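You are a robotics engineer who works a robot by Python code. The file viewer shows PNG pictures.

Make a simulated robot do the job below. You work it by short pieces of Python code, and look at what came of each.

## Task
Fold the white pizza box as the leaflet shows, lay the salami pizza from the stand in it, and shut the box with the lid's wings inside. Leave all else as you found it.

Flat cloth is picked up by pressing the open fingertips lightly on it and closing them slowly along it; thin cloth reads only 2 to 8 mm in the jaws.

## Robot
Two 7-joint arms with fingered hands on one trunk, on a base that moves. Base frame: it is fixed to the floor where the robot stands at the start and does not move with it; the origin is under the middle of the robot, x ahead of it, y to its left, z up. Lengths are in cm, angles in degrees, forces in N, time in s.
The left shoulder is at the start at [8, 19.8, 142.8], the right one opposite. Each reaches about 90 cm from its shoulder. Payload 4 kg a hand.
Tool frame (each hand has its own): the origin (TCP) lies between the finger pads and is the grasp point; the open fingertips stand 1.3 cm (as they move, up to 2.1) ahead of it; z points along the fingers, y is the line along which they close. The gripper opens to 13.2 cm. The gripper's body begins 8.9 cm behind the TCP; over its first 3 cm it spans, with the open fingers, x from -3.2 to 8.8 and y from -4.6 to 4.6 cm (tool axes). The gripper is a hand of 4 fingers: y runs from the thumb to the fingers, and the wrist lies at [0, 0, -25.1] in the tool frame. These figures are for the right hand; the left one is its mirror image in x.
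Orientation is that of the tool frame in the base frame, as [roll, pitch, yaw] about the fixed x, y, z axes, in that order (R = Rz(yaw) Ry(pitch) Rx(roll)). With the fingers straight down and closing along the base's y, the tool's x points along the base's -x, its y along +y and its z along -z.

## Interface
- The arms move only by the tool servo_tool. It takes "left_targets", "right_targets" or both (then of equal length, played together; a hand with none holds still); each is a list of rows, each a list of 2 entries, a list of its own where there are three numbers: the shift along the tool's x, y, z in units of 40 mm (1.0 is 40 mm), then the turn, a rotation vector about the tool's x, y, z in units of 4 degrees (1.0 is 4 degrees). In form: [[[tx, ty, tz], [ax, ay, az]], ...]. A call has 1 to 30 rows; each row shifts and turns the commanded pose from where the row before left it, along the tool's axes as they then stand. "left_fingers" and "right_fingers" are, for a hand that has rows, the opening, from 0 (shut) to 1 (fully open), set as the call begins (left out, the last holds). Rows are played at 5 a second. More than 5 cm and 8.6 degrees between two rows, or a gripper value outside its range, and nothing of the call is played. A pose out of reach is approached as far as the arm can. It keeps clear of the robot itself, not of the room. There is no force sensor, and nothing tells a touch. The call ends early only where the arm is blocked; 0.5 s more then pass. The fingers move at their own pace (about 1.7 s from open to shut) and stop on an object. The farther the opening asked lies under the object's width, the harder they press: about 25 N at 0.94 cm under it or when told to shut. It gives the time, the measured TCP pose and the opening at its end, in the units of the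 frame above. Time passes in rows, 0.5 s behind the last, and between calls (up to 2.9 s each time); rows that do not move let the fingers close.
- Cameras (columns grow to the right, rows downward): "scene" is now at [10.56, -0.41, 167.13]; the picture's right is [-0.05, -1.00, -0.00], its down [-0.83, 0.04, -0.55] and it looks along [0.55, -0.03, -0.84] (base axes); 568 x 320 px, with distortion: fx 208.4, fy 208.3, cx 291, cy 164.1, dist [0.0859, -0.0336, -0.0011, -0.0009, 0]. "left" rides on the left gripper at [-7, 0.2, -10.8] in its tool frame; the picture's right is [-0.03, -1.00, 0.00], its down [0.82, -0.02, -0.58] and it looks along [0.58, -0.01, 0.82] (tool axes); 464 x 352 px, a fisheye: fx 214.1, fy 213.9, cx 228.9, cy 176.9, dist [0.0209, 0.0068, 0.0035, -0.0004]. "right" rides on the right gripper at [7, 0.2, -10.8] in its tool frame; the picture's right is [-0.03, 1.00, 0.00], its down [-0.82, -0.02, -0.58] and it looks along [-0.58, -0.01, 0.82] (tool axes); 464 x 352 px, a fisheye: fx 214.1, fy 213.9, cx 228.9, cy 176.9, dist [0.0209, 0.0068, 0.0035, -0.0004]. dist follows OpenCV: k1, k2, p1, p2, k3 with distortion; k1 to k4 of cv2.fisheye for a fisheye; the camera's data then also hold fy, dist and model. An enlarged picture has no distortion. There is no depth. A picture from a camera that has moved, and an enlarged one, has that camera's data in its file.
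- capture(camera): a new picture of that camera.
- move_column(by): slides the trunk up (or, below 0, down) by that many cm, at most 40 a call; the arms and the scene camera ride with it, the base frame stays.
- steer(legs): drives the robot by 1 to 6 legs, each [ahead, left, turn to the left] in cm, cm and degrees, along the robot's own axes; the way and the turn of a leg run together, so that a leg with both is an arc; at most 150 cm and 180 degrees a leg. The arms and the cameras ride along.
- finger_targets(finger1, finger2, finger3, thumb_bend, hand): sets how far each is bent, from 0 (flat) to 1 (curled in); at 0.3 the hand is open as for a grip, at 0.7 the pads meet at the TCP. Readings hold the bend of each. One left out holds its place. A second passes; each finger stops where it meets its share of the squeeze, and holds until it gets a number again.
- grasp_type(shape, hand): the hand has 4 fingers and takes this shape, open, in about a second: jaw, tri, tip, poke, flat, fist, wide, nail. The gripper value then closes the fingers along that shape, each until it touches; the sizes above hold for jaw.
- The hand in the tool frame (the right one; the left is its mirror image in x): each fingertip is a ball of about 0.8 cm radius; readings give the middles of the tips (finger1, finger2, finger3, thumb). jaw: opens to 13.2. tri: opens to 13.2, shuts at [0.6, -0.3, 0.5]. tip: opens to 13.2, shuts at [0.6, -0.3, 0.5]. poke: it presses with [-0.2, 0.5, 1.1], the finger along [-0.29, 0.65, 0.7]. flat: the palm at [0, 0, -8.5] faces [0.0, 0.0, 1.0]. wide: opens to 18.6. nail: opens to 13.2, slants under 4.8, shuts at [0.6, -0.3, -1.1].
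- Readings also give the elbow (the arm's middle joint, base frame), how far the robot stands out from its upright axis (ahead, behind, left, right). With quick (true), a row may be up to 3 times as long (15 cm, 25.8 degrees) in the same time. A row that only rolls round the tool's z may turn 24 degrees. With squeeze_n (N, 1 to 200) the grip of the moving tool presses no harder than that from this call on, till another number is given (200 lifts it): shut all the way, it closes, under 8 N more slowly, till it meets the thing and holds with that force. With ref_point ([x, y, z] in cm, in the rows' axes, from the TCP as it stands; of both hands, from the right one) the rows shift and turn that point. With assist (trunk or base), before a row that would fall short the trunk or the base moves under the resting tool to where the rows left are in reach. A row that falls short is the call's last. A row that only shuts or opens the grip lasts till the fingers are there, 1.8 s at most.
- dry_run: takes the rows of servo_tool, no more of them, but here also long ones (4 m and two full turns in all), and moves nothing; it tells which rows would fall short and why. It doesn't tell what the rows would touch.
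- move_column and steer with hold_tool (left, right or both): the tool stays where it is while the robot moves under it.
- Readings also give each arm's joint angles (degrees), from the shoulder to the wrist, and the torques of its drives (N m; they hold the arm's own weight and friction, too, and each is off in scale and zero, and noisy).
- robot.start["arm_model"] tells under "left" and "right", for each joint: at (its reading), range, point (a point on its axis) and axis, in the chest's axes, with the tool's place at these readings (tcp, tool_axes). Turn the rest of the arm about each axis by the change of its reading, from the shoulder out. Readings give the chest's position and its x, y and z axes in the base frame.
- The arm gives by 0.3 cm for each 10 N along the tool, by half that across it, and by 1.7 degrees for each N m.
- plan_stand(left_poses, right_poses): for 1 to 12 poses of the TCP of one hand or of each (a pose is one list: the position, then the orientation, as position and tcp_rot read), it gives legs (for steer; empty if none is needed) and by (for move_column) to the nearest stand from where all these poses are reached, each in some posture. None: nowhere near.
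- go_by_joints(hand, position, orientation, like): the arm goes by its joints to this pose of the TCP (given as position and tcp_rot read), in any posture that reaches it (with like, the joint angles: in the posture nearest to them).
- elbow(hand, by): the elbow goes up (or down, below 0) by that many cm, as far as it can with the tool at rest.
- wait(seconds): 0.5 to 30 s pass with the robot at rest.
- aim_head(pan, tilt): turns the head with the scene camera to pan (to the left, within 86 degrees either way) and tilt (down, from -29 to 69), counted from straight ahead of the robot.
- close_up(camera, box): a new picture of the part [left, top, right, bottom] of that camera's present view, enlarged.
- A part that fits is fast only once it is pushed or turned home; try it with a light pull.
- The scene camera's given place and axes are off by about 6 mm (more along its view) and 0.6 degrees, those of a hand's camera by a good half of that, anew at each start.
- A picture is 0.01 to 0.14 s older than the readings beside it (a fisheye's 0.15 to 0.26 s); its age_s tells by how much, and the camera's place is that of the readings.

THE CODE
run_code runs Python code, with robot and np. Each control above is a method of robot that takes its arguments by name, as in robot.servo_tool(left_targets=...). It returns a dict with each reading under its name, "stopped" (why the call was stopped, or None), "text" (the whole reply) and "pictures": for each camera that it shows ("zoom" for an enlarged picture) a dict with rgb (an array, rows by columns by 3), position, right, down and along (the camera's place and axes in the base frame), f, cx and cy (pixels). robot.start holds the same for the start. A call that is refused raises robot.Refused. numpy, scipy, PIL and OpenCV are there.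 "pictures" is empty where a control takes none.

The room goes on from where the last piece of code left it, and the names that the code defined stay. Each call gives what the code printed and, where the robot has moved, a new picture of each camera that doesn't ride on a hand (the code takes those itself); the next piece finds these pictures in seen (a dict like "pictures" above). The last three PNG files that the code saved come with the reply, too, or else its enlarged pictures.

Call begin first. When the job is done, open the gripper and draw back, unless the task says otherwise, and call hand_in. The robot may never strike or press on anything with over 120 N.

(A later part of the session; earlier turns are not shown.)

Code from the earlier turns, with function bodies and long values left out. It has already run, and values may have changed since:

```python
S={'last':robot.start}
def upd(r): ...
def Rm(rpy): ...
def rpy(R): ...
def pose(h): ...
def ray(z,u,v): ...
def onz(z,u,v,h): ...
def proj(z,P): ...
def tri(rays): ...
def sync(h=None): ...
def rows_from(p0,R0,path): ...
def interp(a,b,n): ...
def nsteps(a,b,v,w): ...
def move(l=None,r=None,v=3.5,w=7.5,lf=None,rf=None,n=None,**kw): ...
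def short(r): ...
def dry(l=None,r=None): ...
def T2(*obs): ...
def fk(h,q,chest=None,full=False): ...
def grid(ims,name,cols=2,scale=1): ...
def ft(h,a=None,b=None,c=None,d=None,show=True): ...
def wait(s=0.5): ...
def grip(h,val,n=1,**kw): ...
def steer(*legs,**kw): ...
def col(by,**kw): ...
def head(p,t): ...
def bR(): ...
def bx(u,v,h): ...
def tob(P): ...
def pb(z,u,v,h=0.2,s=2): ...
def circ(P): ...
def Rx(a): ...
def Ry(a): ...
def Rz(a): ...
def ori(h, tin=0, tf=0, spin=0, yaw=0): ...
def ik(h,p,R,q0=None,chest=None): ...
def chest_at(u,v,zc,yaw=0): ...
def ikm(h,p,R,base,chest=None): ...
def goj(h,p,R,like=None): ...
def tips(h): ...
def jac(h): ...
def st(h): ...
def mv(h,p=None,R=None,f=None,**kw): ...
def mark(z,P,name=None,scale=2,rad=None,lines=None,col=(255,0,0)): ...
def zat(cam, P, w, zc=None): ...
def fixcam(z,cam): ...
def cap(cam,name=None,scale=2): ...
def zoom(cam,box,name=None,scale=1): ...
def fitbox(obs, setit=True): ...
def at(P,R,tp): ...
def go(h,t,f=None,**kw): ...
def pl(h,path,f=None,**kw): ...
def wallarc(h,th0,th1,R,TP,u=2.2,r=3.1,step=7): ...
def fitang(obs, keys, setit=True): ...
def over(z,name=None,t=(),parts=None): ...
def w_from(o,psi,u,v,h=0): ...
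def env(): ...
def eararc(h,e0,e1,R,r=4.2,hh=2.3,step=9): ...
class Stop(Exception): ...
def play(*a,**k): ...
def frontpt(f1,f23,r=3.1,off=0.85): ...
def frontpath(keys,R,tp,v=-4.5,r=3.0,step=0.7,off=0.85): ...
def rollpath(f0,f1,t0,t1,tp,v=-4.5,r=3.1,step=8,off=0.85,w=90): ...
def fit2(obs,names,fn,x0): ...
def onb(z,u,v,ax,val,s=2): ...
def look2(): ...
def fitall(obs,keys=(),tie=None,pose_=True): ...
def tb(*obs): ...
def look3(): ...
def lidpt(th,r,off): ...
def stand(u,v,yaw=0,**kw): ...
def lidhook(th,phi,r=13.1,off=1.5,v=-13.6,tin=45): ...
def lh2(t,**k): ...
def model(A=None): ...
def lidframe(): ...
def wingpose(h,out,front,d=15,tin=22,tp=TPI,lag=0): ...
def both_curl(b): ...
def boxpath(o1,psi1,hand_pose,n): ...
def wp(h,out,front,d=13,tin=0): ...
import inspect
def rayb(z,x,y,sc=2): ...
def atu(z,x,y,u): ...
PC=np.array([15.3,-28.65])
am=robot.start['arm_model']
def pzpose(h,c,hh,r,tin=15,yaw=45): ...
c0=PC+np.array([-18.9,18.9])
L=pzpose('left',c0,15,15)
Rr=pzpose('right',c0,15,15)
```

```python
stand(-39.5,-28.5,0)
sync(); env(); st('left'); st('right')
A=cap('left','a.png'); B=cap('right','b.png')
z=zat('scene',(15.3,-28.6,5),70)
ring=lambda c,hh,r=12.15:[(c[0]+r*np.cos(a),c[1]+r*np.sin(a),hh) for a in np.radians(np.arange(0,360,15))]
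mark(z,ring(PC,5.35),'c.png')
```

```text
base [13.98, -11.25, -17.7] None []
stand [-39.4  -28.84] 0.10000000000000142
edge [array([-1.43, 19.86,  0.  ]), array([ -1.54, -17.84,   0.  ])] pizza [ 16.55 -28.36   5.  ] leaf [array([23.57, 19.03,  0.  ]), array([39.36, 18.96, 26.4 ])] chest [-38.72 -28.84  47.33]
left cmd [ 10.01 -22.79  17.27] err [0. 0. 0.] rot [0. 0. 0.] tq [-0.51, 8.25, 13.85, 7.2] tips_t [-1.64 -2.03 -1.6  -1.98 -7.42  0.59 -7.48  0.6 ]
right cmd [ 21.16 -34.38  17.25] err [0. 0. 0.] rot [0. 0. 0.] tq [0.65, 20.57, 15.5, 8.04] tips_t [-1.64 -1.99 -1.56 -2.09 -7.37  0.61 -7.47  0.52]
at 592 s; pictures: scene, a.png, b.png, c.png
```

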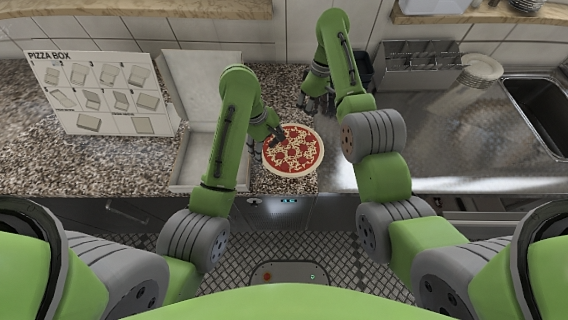

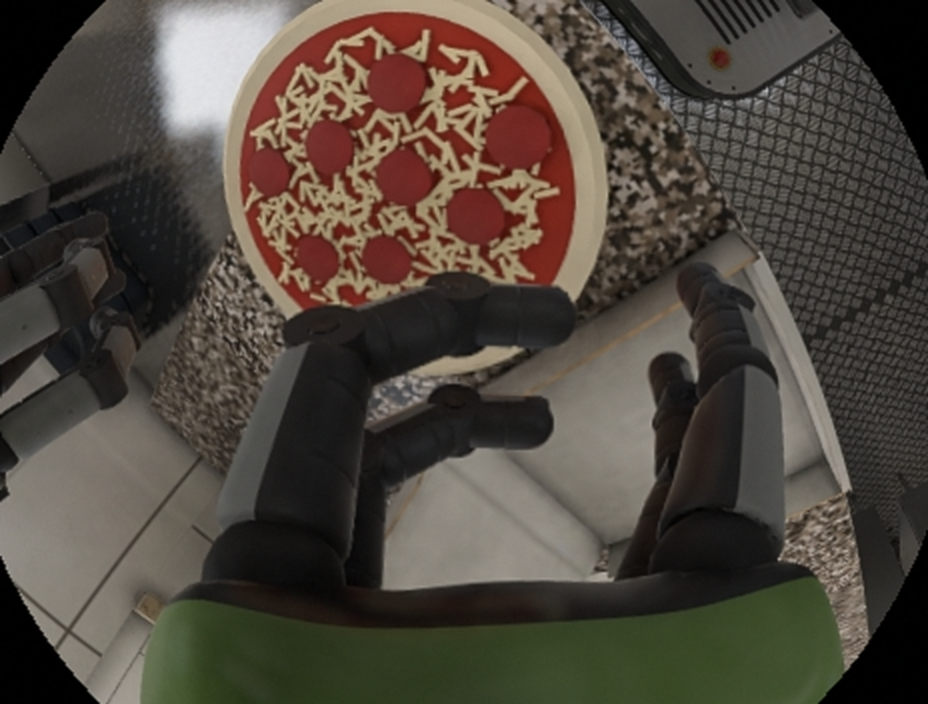

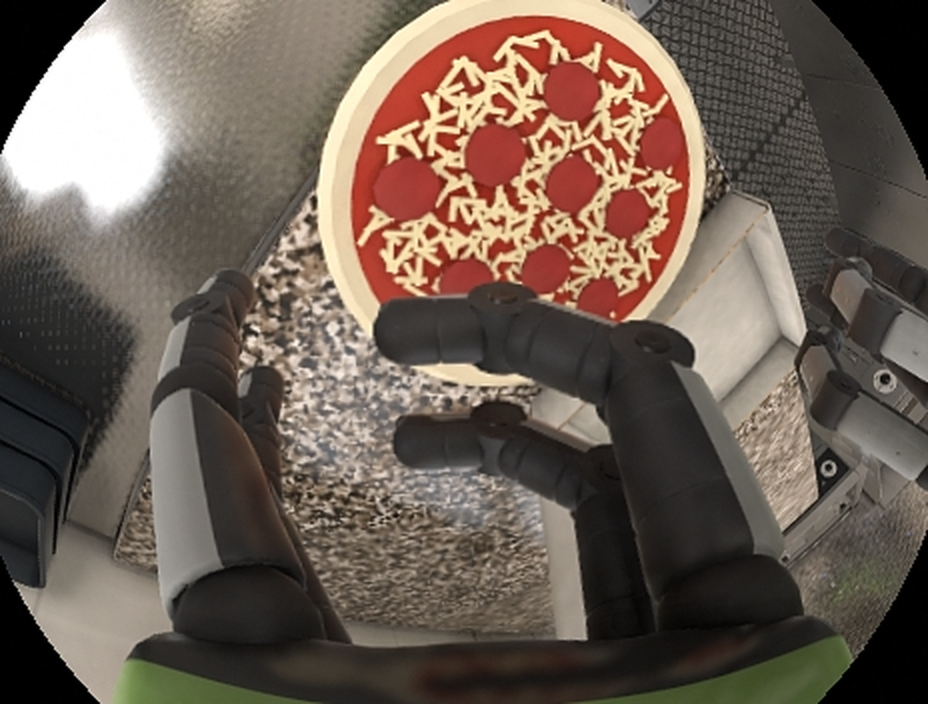

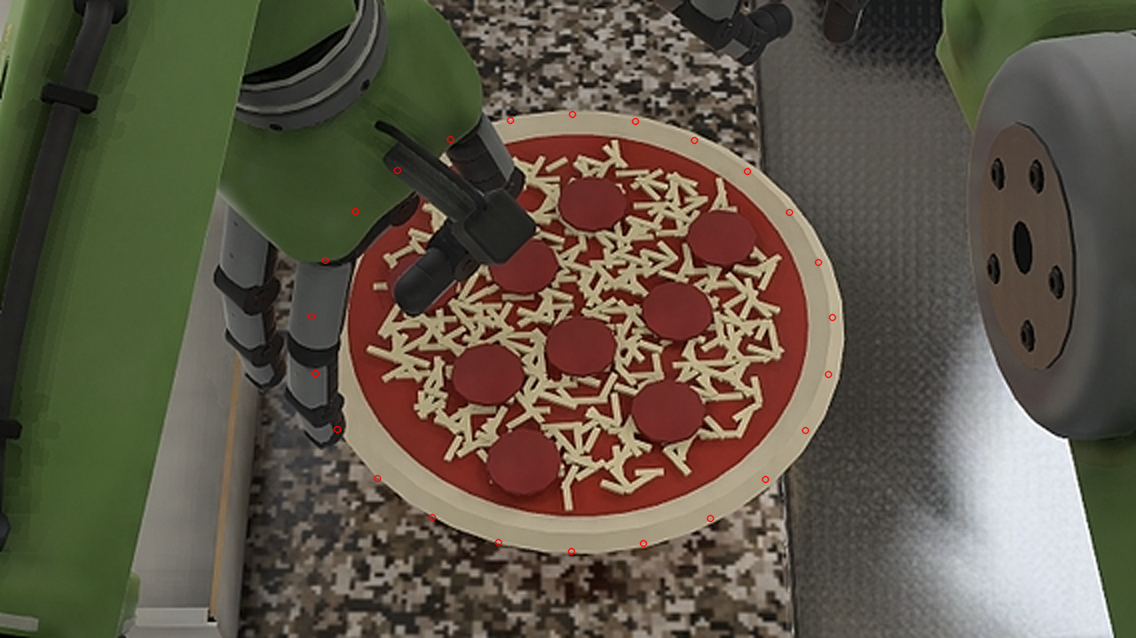

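```python
ZL=zat('left',(15.3,-28.8,5.35),105); ZR=zat('right',(15.3,-28.8,5.35),105); ZS=z
mark(ZL,ring(PC,5.35),'a.png'); mark(ZR,ring(PC,5.35),'b.png')
```

```text
at 592 s; pictures: a.png, b.png
```

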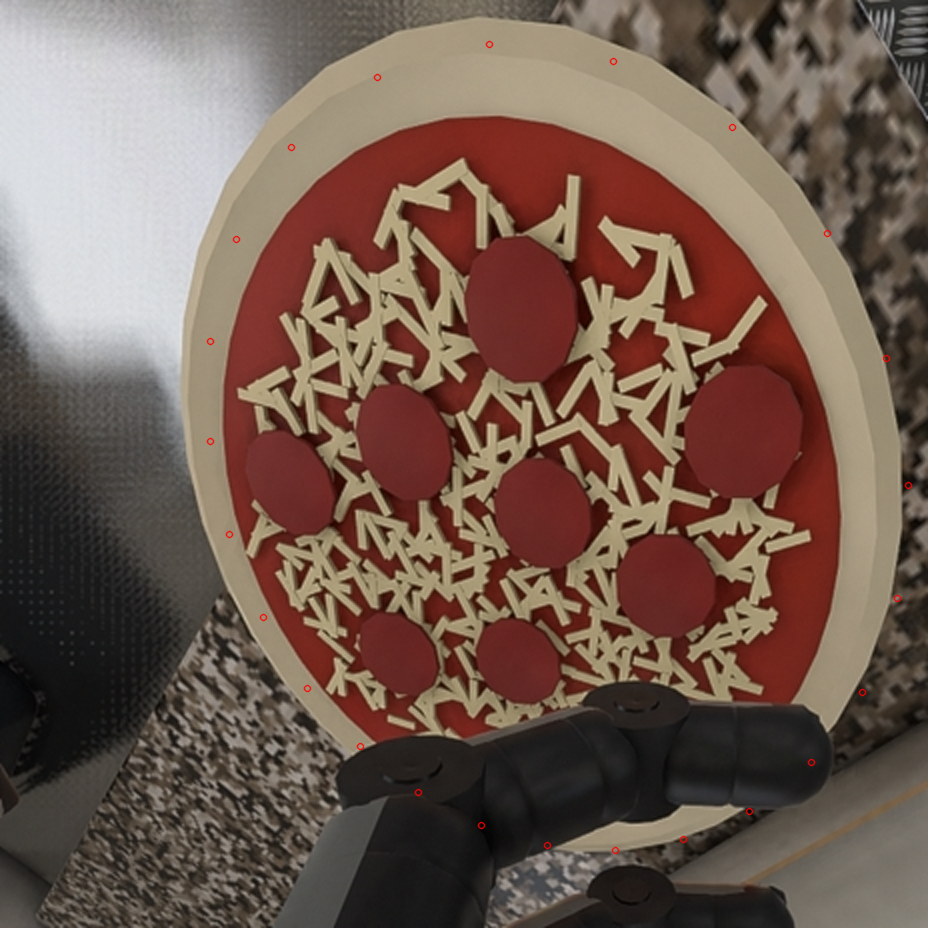

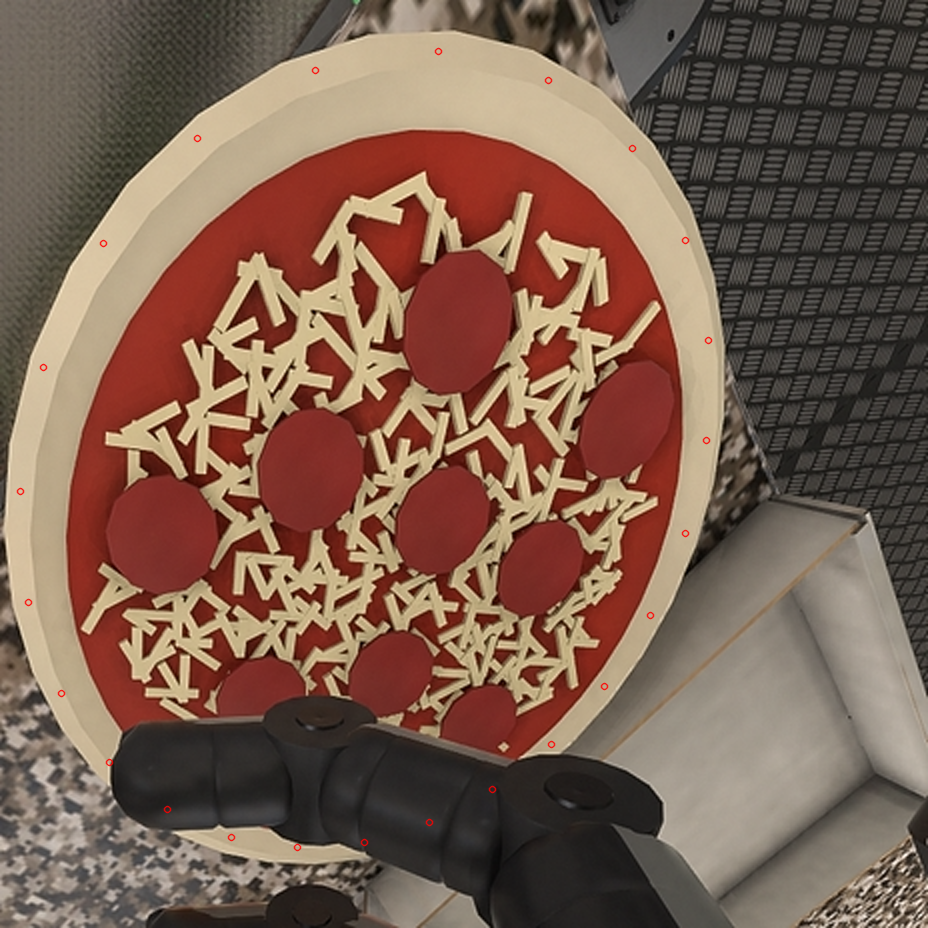

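```python
from scipy.optimize import least_squares
pL=[(482,17),(557,27),(390,33),(290,98),(219,200),(185,310),(185,440),(203,550),(245,640),(310,725),(690,85),(797,180),(850,268),(882,360),(903,490),(897,580),(866,675),(615,851),(690,838)]
pR=[(450,31),(380,34),(520,48),(215,100),(130,178),(72,258),(20,400),(4,530),(22,655),(80,750),(290,863),(210,845),(640,120),(700,205),(724,330),(721,480),(690,575),(630,695)]
pS=[(575,110),(660,119),(745,155),(810,215),(843,300),(838,395),(800,462),(740,512),(650,546),(590,552),(500,544),(430,516),(375,473)]
def res(x,sets):
    r=[]
    for z,pp in sets:
        for a,b in pp:
            P=pb(z,a,b,x[2]); r.append(np.hypot(P[0]-x[0],P[1]-x[1])-x[3])
    return np.array(r)
for nm,sets in (('LRS',[(ZL,pL),(ZR,pR),(ZS,pS)]),('LR',[(ZL,pL),(ZR,pR)])):
    s=least_squares(res,[15.3,-28.7,5.4,12.2],args=(sets,),diff_step=1e-2); print(nm,s.x.round(2),np.std(s.fun).round(3))
for hh in (5.35,5.8,6.2):
    print(hh,[circ(np.array([pb(z,a,b,hh) for a,b in pp])) for z,pp in ((ZL,pL),(ZR,pR),(ZS,pS))])
print(tb((ZL,573,177),(ZR,524,194)), tb((ZL,762,299),(ZR,657,304)), tb((ZL,252,553),(ZR,88,631)), tb((ZL,463,160),(ZR,425,173)))
```

```text
LRS [ 15.32 -28.87   6.06  12.36] 0.255
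LR [ 15.4  -28.89   6.39  12.19] 0.179
5.35 [(array([ 15.86, -29.12]), np.float64(12.683454513226078)), (array([ 15.36, -28.17]), np.float64(12.899922428312568)), (array([ 15.39, -29.12]), np.float64(12.403825917889248))]
5.8 [(array([ 15.61, -29.06]), np.float64(12.429155042829874)), (array([ 15.41, -28.43]), np.float64(12.637085347680198)), (array([ 15.09, -29.12]), np.float64(12.319126044398413))]
6.2 [(array([ 15.39, -29.01]), np.float64(12.203111069144391)), (array([ 15.46, -28.67]), np.float64(12.403452387117788)), (array([ 14.83, -29.12]), np.float64(12.243837267962038))]
(array([  6.87, -33.71,   6.28]), array([0.08, 0.08])) (array([  5.09, -28.56,   6.4 ]), array([0.1, 0.1])) (array([ 23.11, -35.71,   6.31]), array([0.22, 0.22])) (array([  8.65, -36.01,   6.3 ]), array([0.08, 0.08]))
at 592 s; pictures: none, as the robot has not moved
```

```python
PC=np.array([15.35,-28.9])
move(l=pzpose('left',PC,10,14.5),r=pzpose('right',PC,10,14.5),v=2.5)
move(l=pzpose('left',PC,5.3,14.5),r=pzpose('right',PC,5.3,14.5),v=1.5)
st('left'); st('right')
print(tips('left'),tips('right'))
cap('left','a.png'); cap('right','b.png')
z=zat('scene',(15.3,-28.6,5),60); mark(z,ring(PC,5.6,12.25),'c.png')
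```

```text
left at [ 62.61 -21.44 100.56] rpy [165.    0.1  27.1] err [-0.06 -0.05  0.01] [-0.05  0.09 -0.1 ] w 4.87 t 593.9
right at [ 69.6  -34.69 100.61] rpy [ 164.9    0.1 -152.6] err [0.09 0.01 0.06] [ 0.13 -0.04  0.2 ] w 4.87 t 593.9
left at [ 62.71 -21.4   95.88] rpy [165.    0.1  27.1] err [ 0.04 -0.01  0.03] [-0.05  0.09 -0.1 ] w 4.87 t 595.4
right at [ 69.69 -34.8   96.02] rpy [ 164.9    0.1 -152.6] err [ 0.18 -0.1   0.17] [ 0.13 -0.04  0.2 ] w 4.87 t 595.4
left cmd [ 10.06 -23.61   7.7 ] err [0.04 0.01 0.03] rot [-0.07  0.07 -0.1 ] tq [0.06, 8.4, 13.6, 7.3] tips_t [-1.64 -2.03 -1.6  -1.98 -7.42  0.59 -7.48  0.6 ]
right cmd [ 20.64 -34.19   7.7 ] err [ 0.2  -0.04  0.17] rot [0.14 0.   0.2 ] tq [0.6, 19.8, 15.94, 8.67] tips_t [-1.64 -1.99 -1.56 -2.09 -7.37  0.61 -7.47  0.52]
[[  7.31 -23.41   9.27]
 [  9.93 -20.87   9.23]
 [  6.42 -17.37   5.24]
 [  3.81 -19.89   5.22]] [[ 21.03 -37.02   9.36]
 [ 23.62 -34.35   9.48]
 [ 27.04 -37.86   5.36]
 [ 24.52 -40.57   5.42]]
at 595 s; pictures: scene, a.png, b.png, c.png
```

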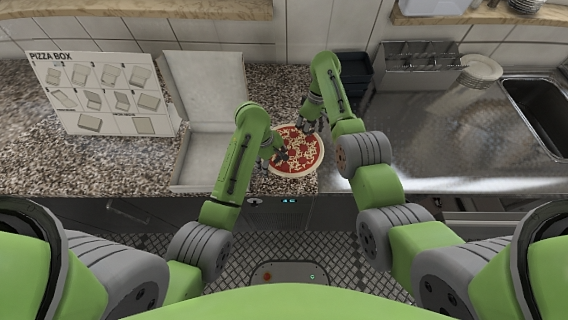

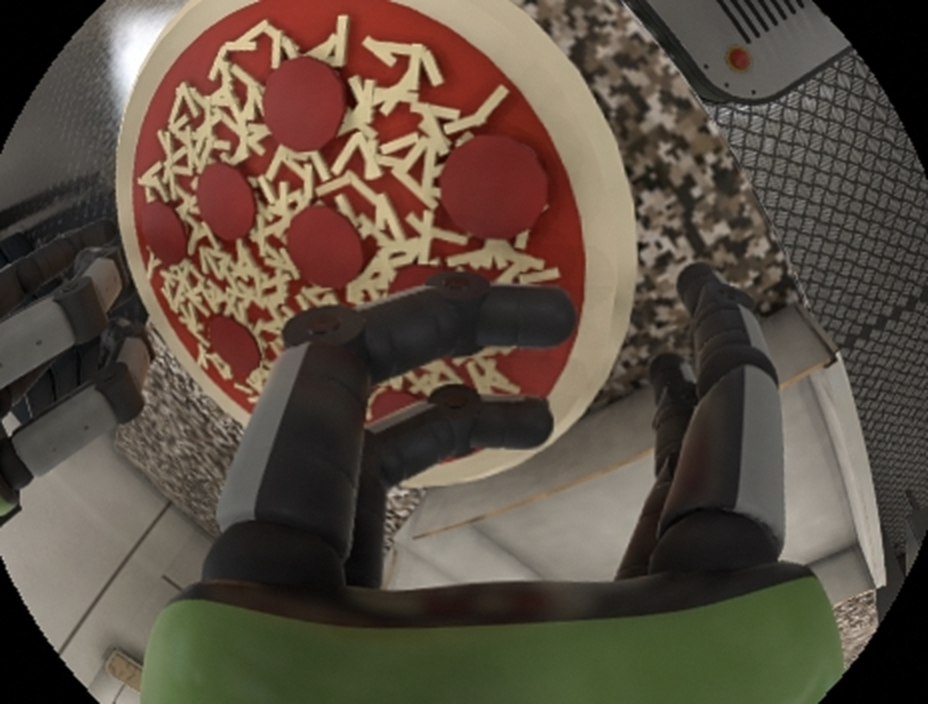

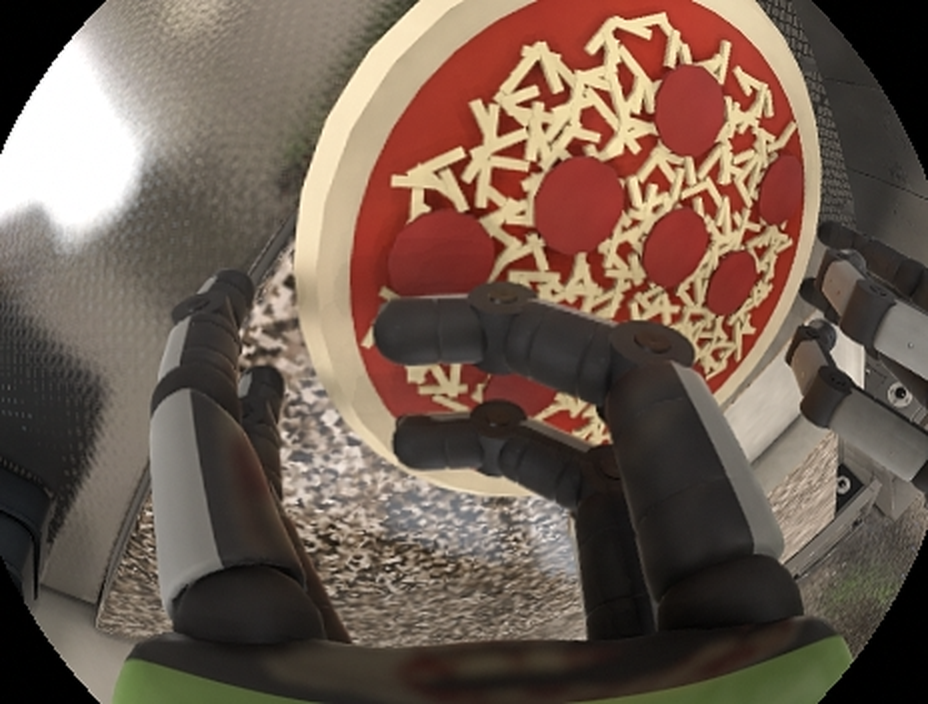

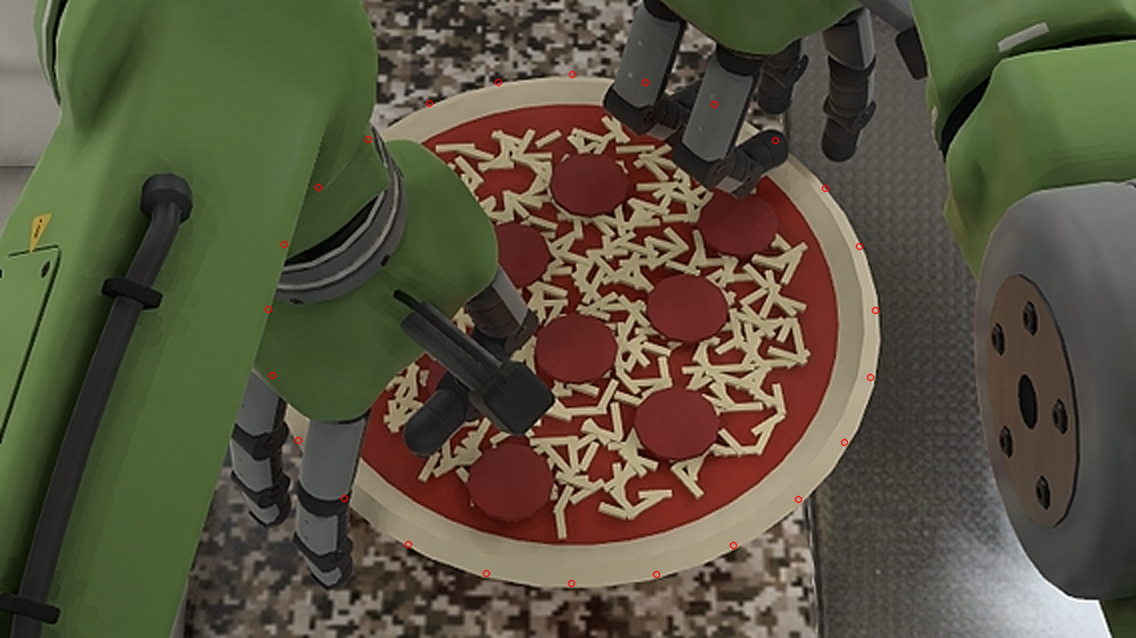

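```python
move(l=pzpose('left',PC,5.35,13.35),n=3,squeeze_n=40)
move(r=pzpose('right',PC,5.2,13.35),n=3,squeeze_n=12)
st('left'); st('right')
def tipzoom(name='a.png'):
    ims=[]
    for h in ('left','right'):
        c=tips(h)[2:].mean(0)
        z=zat(h,c,45); ims.append(mark(z,tips(h)[2:],None))
    for h,o in (('left','right'),('right','left')):
        c=tips(o)[2:].mean(0)
        z=zat(h,c,35); ims.append(mark(z,tips(o)[2:],None))
    return ims
ims=tipzoom()
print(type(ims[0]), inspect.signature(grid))
grid(ims,'a.png',2,0.6)
```

```text
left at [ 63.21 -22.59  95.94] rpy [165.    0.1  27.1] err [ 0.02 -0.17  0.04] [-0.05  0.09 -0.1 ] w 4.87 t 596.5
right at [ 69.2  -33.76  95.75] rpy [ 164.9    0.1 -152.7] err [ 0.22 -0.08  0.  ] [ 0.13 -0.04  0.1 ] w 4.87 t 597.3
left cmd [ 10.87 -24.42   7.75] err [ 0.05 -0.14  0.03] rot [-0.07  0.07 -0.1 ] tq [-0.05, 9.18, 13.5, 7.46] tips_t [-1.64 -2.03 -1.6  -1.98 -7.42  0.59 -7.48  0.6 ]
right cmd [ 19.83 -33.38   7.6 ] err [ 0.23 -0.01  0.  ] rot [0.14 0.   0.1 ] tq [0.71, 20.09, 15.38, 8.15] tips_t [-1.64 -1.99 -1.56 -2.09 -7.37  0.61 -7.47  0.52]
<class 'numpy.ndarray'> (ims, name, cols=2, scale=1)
at 597 s; pictures: scene, a.png
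```

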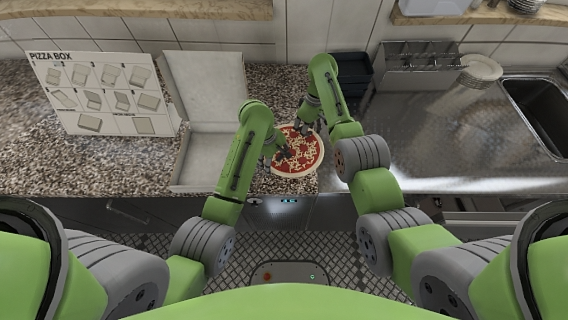

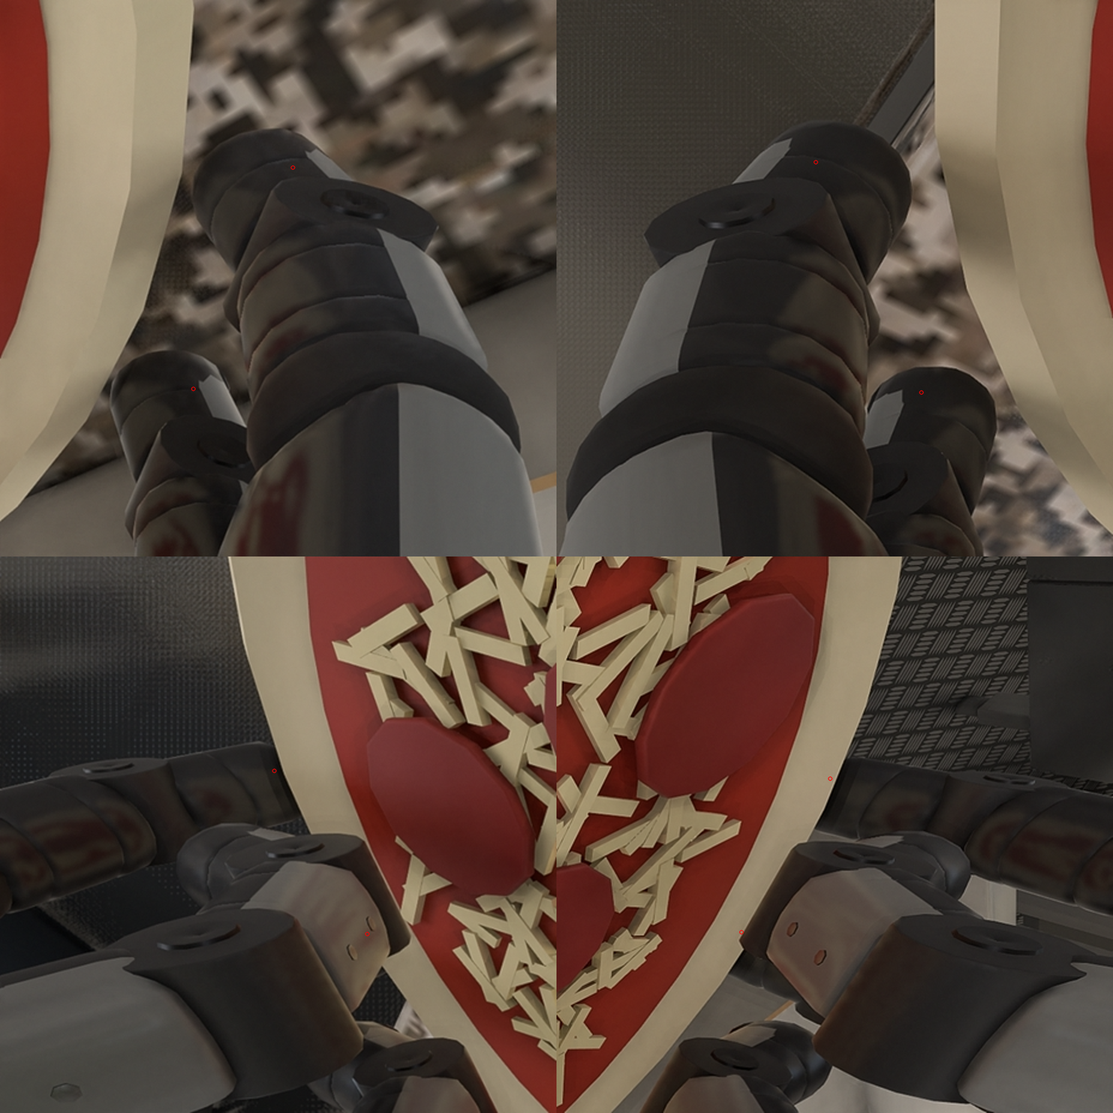

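```python
move(l=pzpose('left',PC,5.3,13.1),r=pzpose('right',PC,5.15,13.1),n=3)
T0=[S['last'][h+'_joint torques'] for h in ('left','right')]
ft('right',None,None,0.42,0.42)
wait(1.0)
st('left'); st('right'); print(S['last']['left_bend'],S['last']['right_bend'])
print(tips('left')[2:],tips('right')[2:])
T1=[S['last'][h+'_joint torques'] for h in ('left','right')]
print(np.round(np.array(T1)-np.array(T0),2))
grid(tipzoom(),'a.png',2,0.6)
```

```text
left at [ 63.44 -22.68  95.83] rpy [165.    0.1  27.1] err [ 0.13 -0.04 -0.02] [-0.05  0.09 -0.1 ] w 4.87 t 598.3
right at [ 69.01 -33.41  95.81] rpy [ 164.9    0.1 -152.6] err [0.14 0.05 0.11] [ 0.13 -0.04  0.2 ] w 4.87 t 598.3
[0.87, 0.87, 0.31, 0.23] [[1.85, -1.64, -1.99], [-1.87, -1.56, -2.09], [-1.84, -7.15, 0.51], [1.84, -7.99, 0.15]]
left cmd [ 11.05 -24.6    7.7 ] err [ 0.14 -0.01 -0.01] rot [-0.07  0.07 -0.1 ] tq [-0.22, 8.71, 13.62, 7.22] tips_t [-1.64 -2.03 -1.6  -1.98 -7.42  0.59 -7.48  0.6 ]
right cmd [ 19.65 -33.2    7.55] err [0.19 0.09 0.1 ] rot [0.14 0.   0.1 ] tq [0.33, 19.56, 15.85, 8.37] tips_t [-1.64 -1.99 -1.56 -2.09 -7.15  0.51 -7.99  0.15]
[0.87, 0.87, 0.3, 0.28] [0.87, 0.87, 0.31, 0.23]
[[  7.51 -18.38   5.2 ]
 [  4.9  -20.9    5.18]] [[ 25.94 -36.58   5.3 ]
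 [ 23.99 -39.83   5.42]]
[[-0.04  0.37 -0.28 -0.48  0.05  0.03  0.  ]
 [ 0.09  0.05 -0.25 -0.06  0.24  0.   -0.06]]
at 601 s; pictures: scene, a.png
```

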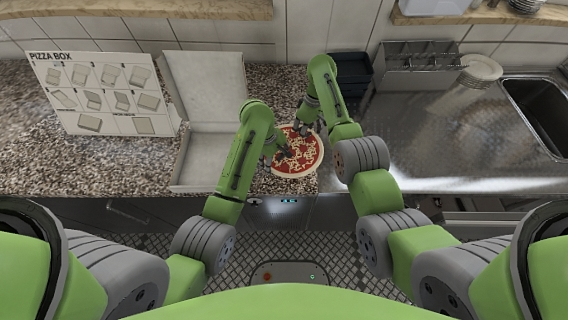

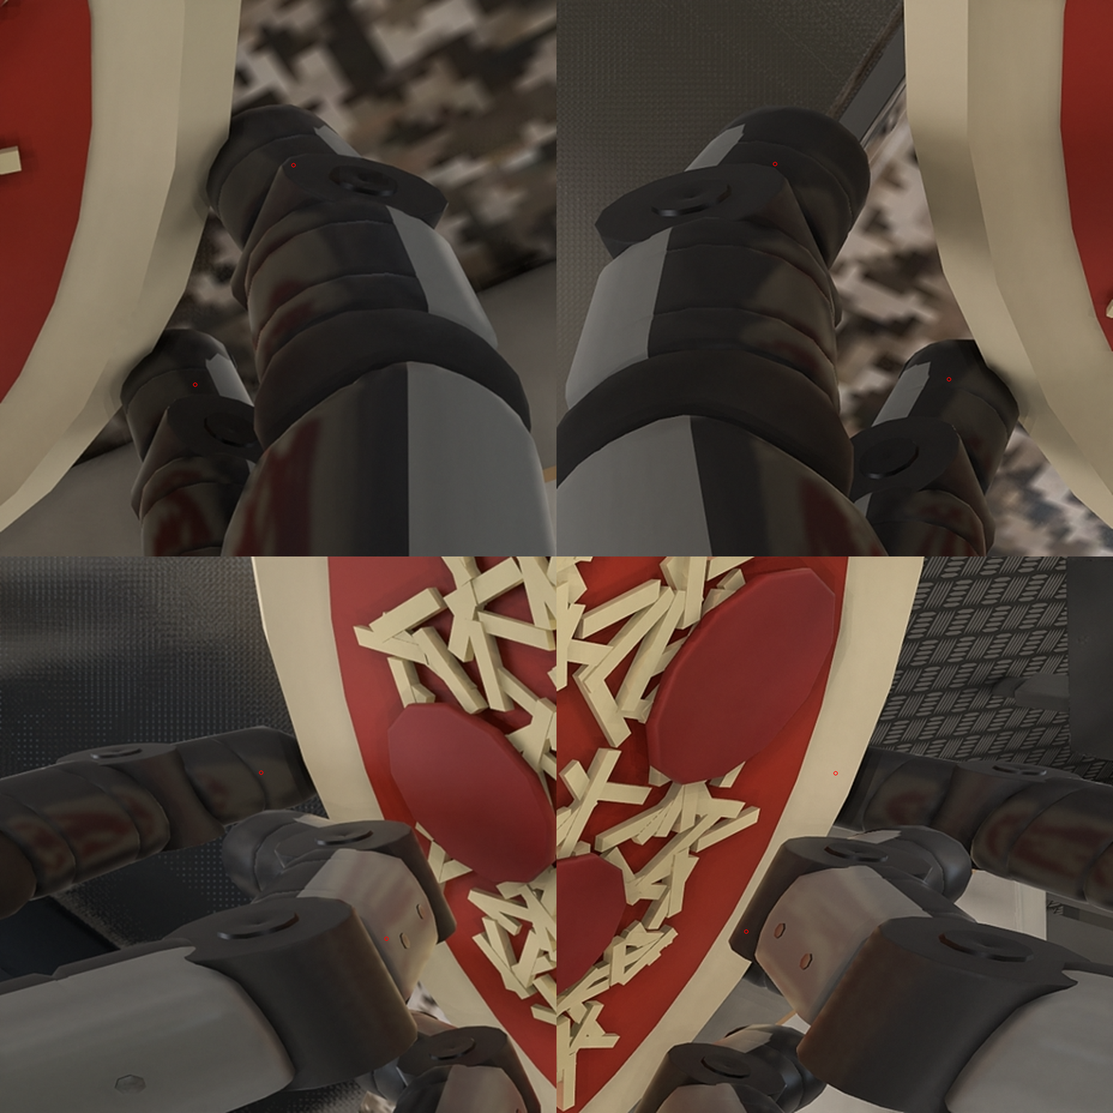

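```python
r=robot.finger_targets(thumb_bend=0.42,hand='right')
print(r['text'][:1500])
r=robot.wait(seconds=1.0); S['last']=r
print(r['right_bend'],r['right_fingertips'])
st('right'); st('left')
```

```text
clock: 602.3
left_position: [63.44, -22.69, 95.84]
left_tcp_rot: [165.0, 0.1, 27.1]
left_gripper_width: 4.88
left_shape: fingers
left_bend: [0.87, 0.87, 0.3, 0.28]
left_fingertips: [[-1.84, -1.64, -2.03], [1.8, -1.6, -1.98], [1.79, -7.42, 0.59], [-1.83, -7.48, 0.6]]
left_joint angles: [-16.6, -24.3, 80.6, 52.0, 46.2, -116.7, 11.8]
left_joint torques: [0.02, 9.01, 13.5, 7.27, 0.11, 0.2, 0.02]
left_elbow: [35.46, 0.16, 114.3]
right_position: [69.08, -33.43, 95.8]
right_tcp_rot: [164.9, 0.1, -152.7]
right_gripper_width: 5.32
right_shape: fingers
right_bend: [0.87, 0.87, 0.31, 0.23]
right_fingertips: [[1.85, -1.64, -1.99], [-1.87, -1.56, -2.09], [-1.84, -7.15, 0.51], [1.84, -7.99, 0.15]]
right_joint angles: [-11.0, 29.5, 46.8, 19.5, 60.3, -130.8, -74.2]
right_joint torques: [0.13, 19.48, 15.41, 8.16, 0.28, 0.12, -0.16]
right_elbow: [41.08, -35.36, 120.7]
trunk travel left (down, up): [-76.7, 7.3]
robot x, y, heading: [13.97, -11.24, -17.7]
stands out: [69.7, 27.5, 28.5, 27.7]
chest position: [14.62, -11.38, 135.75]
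chest axes: [[0.953, -0.3029, -0.0028], [0.3029, 0.953, 0.0001], [0.0026, -0.0009, 1.0]]
head pan, tilt: [0.0, 60.0]
[0.87, 0.87, 0.31, 0.23] [[1.85, -1.64, -1.99], [-1.87, -1.56, -2.09], [-1.84, -7.15, 0.51], [1.84, -7.99, 0.15]]
right cmd [ 19.65 -33.2    7.55] err [0.19 0.09 0.1 ] rot [0.14 0.   0.1 ] tq [-0.03, 19.42, 15.73, 8.21] tips_t [-1.64 -1.99 -1.56 -2.09 -7.15  0.51 -7.99  0.15]
left cmd [ 11.05 -24.6    7.7 ] err [ 0.14 -0.01 -0.01] rot [-0.07  0.07 -0.1 ] tq [0.02, 8.85, 13.53, 7.26] tips_t [-1.64 -2.03 -1.6  -1.98 -7.42  0.59 -7.48  0.6 ]
at 603 s; pictures: scene
```

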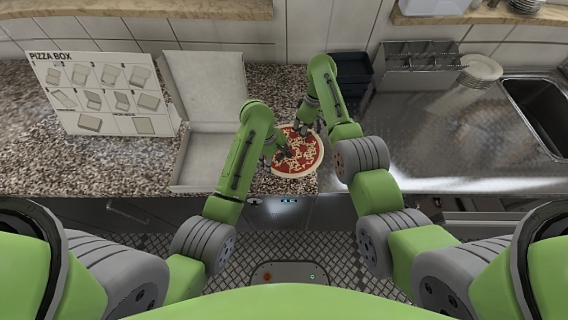

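```python
move(r=pzpose('right',PC,5.15,13.5),n=2,squeeze_n=40)
ft('right',None,None,0.2,0.15)
ft('right',None,None,0.3,0.3)
wait(0.5)
st('right'); st('left'); print(S['last']['right_bend'])
grid(tipzoom(),'a.png',2,0.6)
```

```text
right at [ 69.19 -33.73  95.79] rpy [ 164.9    0.1 -152.7] err [0.14 0.08 0.09] [ 0.13 -0.04  0.1 ] w 4.9 t 604.2
[0.87, 0.87, 0.2, 0.16] [[1.85, -1.64, -1.99], [-1.87, -1.56, -2.09], [-1.79, -8.42, 0.17], [1.87, -8.85, -0.28]]
[0.87, 0.87, 0.29, 0.26] [[1.85, -1.64, -1.99], [-1.87, -1.56, -2.09], [-1.89, -7.53, 0.52], [1.89, -7.42, 0.56]]
right cmd [ 19.93 -33.48   7.55] err [0.1  0.13 0.09] rot [0.14 0.   0.1 ] tq [1.07, 19.81, 15.74, 8.34] tips_t [-1.64 -1.99 -1.56 -2.09 -7.53  0.52 -7.42  0.56]
left cmd [ 11.05 -24.6    7.7 ] err [0.14 0.01 0.  ] rot [-0.07  0.07 -0.1 ] tq [0.04, 8.87, 13.56, 7.27] tips_t [-1.64 -2.03 -1.6  -1.98 -7.42  0.59 -7.48  0.6 ]
[0.87, 0.87, 0.29, 0.26]
at 607 s; pictures: scene, a.png
```

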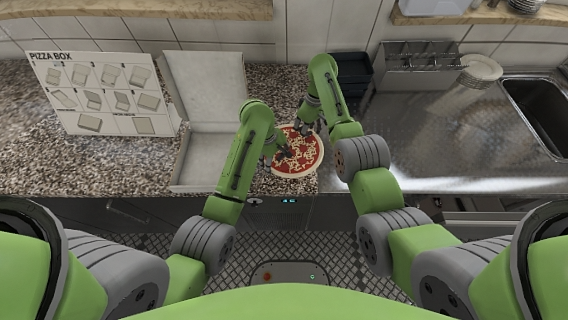

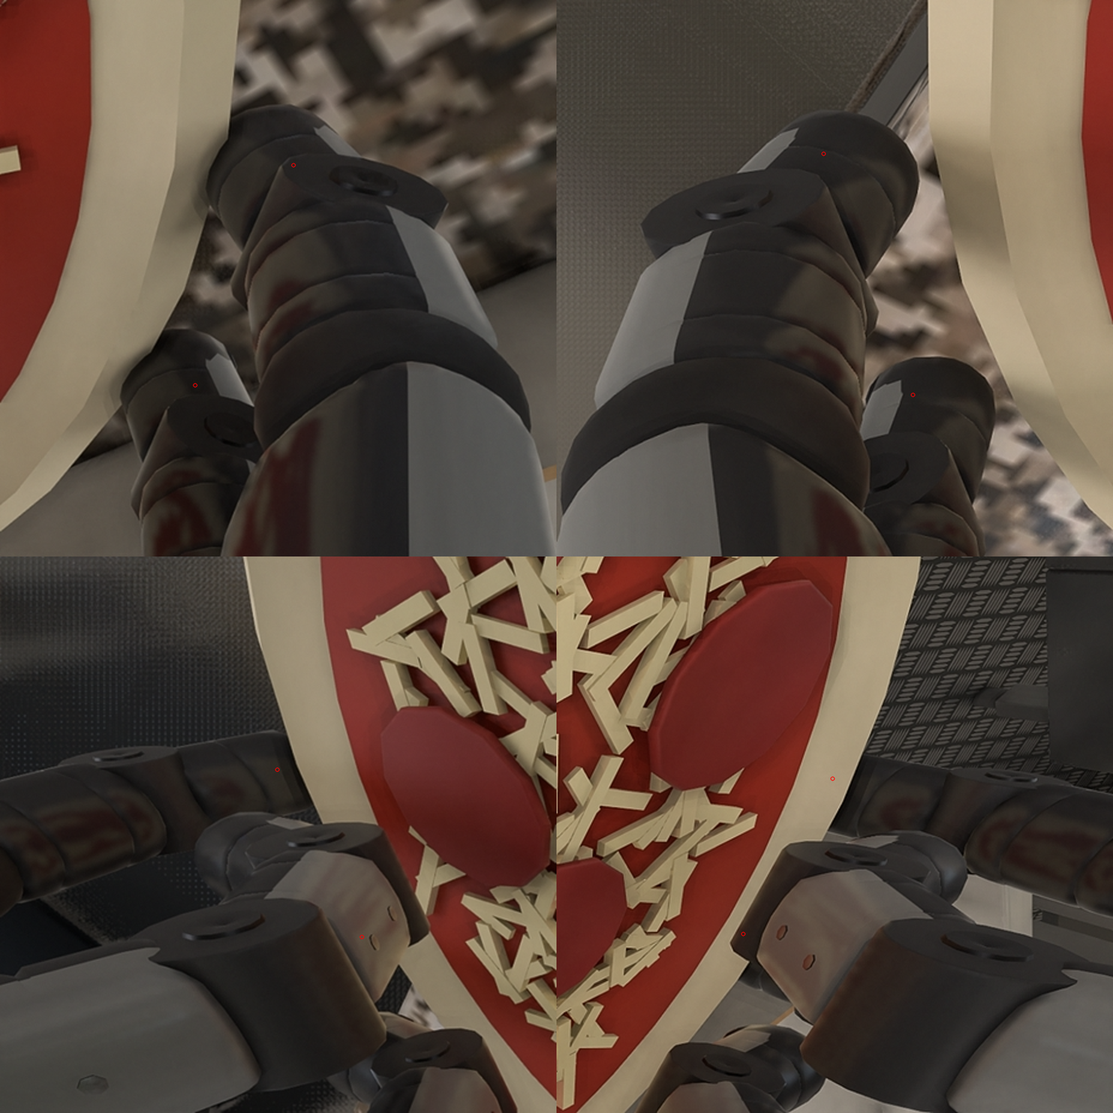

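```python
def load():
    o=[]
    for h in ('left','right'):
        t=tips(h)[2:]; m=t.mean(0)
        o.append(m)
        print(h,'tips',np.round(t,2).tolist(),'tool y',[round(x[1],2) for x in S['last'][h+'_fingertips'][2:]],'tq',S['last'][h+'_joint torques'])
    print('span',round(float(np.linalg.norm(o[0]-o[1])),2),'mid',np.round((o[0]+o[1])/2,2))
load()
for rl,rr in ((13.1,13.0),(12.85,12.75),(12.6,12.5)):
    move(l=pzpose('left',PC,5.3,rl),r=pzpose('right',PC,5.15,rr),n=3,verbose=False)
    load()
st('left'); st('right')
grid(tipzoom(),'a.png',2,0.6)
```

```text
left tips [[7.5, -18.36, 5.21], [4.9, -20.88, 5.19]] tool y [-7.42, -7.48] tq [0.04, 8.87, 13.56, 7.27, 0.12, 0.2, -0.01]
right tips [[26.42, -37.05, 5.18], [23.67, -39.65, 5.16]] tool y [-7.53, -7.42] tq [1.07, 19.81, 15.74, 8.34, 0.03, -0.03, -0.16]
span 26.57 mid [ 15.62 -28.98   5.18]
left tips [[7.5, -18.36, 5.2], [4.9, -20.88, 5.18]] tool y [-7.42, -7.48] tq [-0.07, 8.83, 13.69, 7.47, 0.11, 0.17, 0.01]
right tips [[25.98, -36.66, 5.23], [23.23, -39.26, 5.21]] tool y [-7.53, -7.42] tq [0.59, 20.08, 15.69, 7.48, 0.08, 0.03, -0.15]
span 25.98 mid [ 15.4  -28.79   5.2 ]
left tips [[7.58, -18.46, 5.24], [4.82, -21.02, 5.33]] tool y [-7.55, -7.66] tq [-0.4, 9.76, 14.48, 8.31, 0.26, 0.66, -0.05]
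right tips [[25.77, -36.42, 5.33], [23.11, -38.99, 5.16]] tool y [-7.45, -7.42] tq [-0.21, 19.36, 16.08, 8.06, 0.63, 0.02, -0.15]
span 25.6 mid [ 15.32 -28.72   5.26]
left tips [[7.9, -18.5, 5.29], [5.39, -21.15, 5.42]] tool y [-7.44, -7.3] tq [-1.04, 10.91, 15.43, 8.91, 0.61, 1.3, 0.04]
right tips [[25.76, -36.79, 5.48], [23.08, -39.16, 5.44]] tool y [-7.78, -7.57] tq [-1.32, 19.02, 14.8, 7.09, 0.97, 0.24, -0.2]
span 25.4 mid [ 15.53 -28.9    5.41]
left cmd [ 11.4  -24.95   7.7 ] err [0.16 0.16 0.03] rot [ 0.14  0.28 -0.2 ] tq [-1.04, 10.91, 15.43, 8.91] tips_t [-1.64 -2.03 -1.6  -1.98 -7.44  0.57 -7.3   0.48]
right cmd [ 19.23 -32.78   7.55] err [ 0.01 -0.01  0.23] rot [-0.21 -0.21  0.1 ] tq [-1.32, 19.02, 14.8, 7.09] tips_t [-1.64 -1.99 -1.56 -2.09 -7.78  0.34 -7.57  0.43]
at 610 s; pictures: scene, a.png
```

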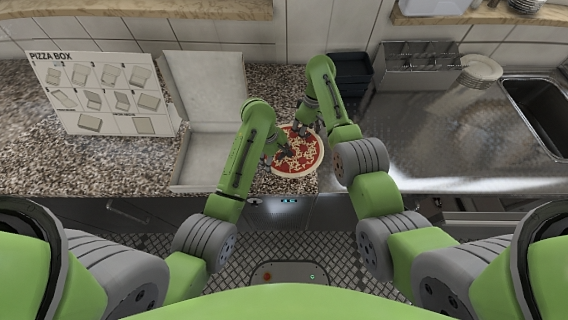

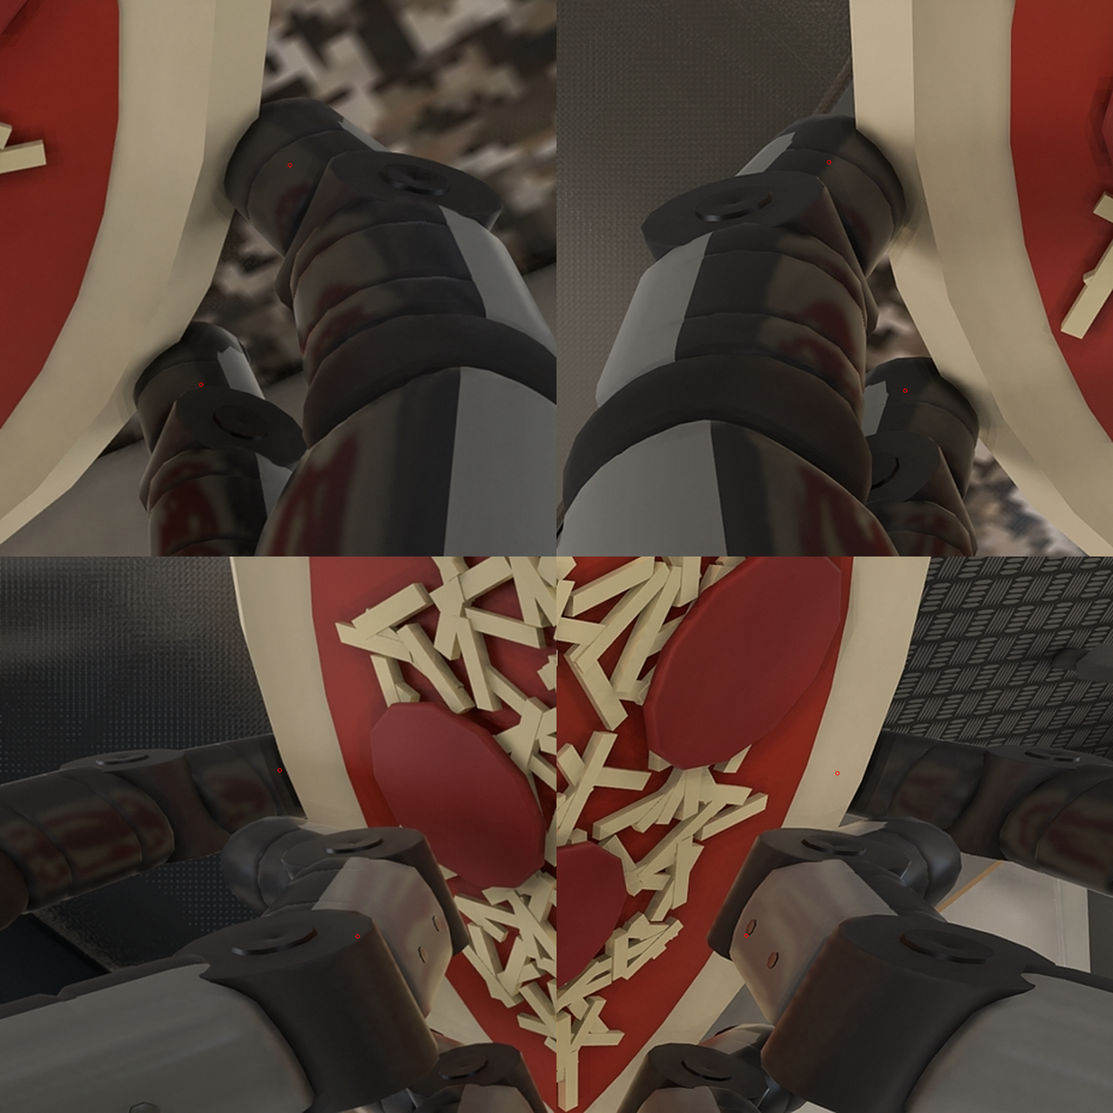

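```python
for rl,rr in ((12.4,12.3),(12.2,12.1)):
    move(l=pzpose('left',PC,5.3,rl),r=pzpose('right',PC,5.15,rr),n=3,verbose=False)
    load()
st('left'); st('right')
grid(tipzoom(),'a.png',2,0.6)
```

```text
left tips [[7.87, -18.55, 5.33], [5.34, -21.13, 5.38]] tool y [-7.52, -7.46] tq [-0.98, 12.41, 15.73, 8.99, 0.81, 1.68, 0.0]
right tips [[25.75, -36.69, 5.54], [23.18, -39.2, 5.43]] tool y [-7.76, -7.75] tq [-3.32, 17.13, 14.64, 6.62, 1.58, 0.43, -0.14]
span 25.43 mid [ 15.53 -28.89   5.42]
left tips [[7.73, -18.67, 5.25], [5.19, -21.2, 5.37]] tool y [-7.64, -7.6] tq [-2.37, 12.91, 15.58, 8.93, 1.02, 2.12, 0.07]
right tips [[25.76, -36.76, 5.58], [23.07, -39.27, 5.56]] tool y [-7.89, -7.77] tq [-3.46, 17.14, 14.6, 6.96, 1.89, 0.45, -0.11]
span 25.48 mid [ 15.44 -28.97   5.44]
left cmd [ 11.69 -25.24   7.7 ] err [-0.11  0.14 -0.05] rot [ 0.43  0.42 -0.2 ] tq [-2.37, 12.91, 15.58, 8.93] tips_t [-1.64 -2.03 -1.6  -1.98 -7.64  0.52 -7.6   0.4 ]
right cmd [ 18.94 -32.49   7.55] err [ 0.17 -0.22  0.3 ] rot [-0.42 -0.28  0.1 ] tq [-3.46, 17.14, 14.6, 6.96] tips_t [-1.64 -1.99 -1.56 -2.09 -7.89  0.3  -7.77  0.36]
at 611 s; pictures: scene, a.png
```

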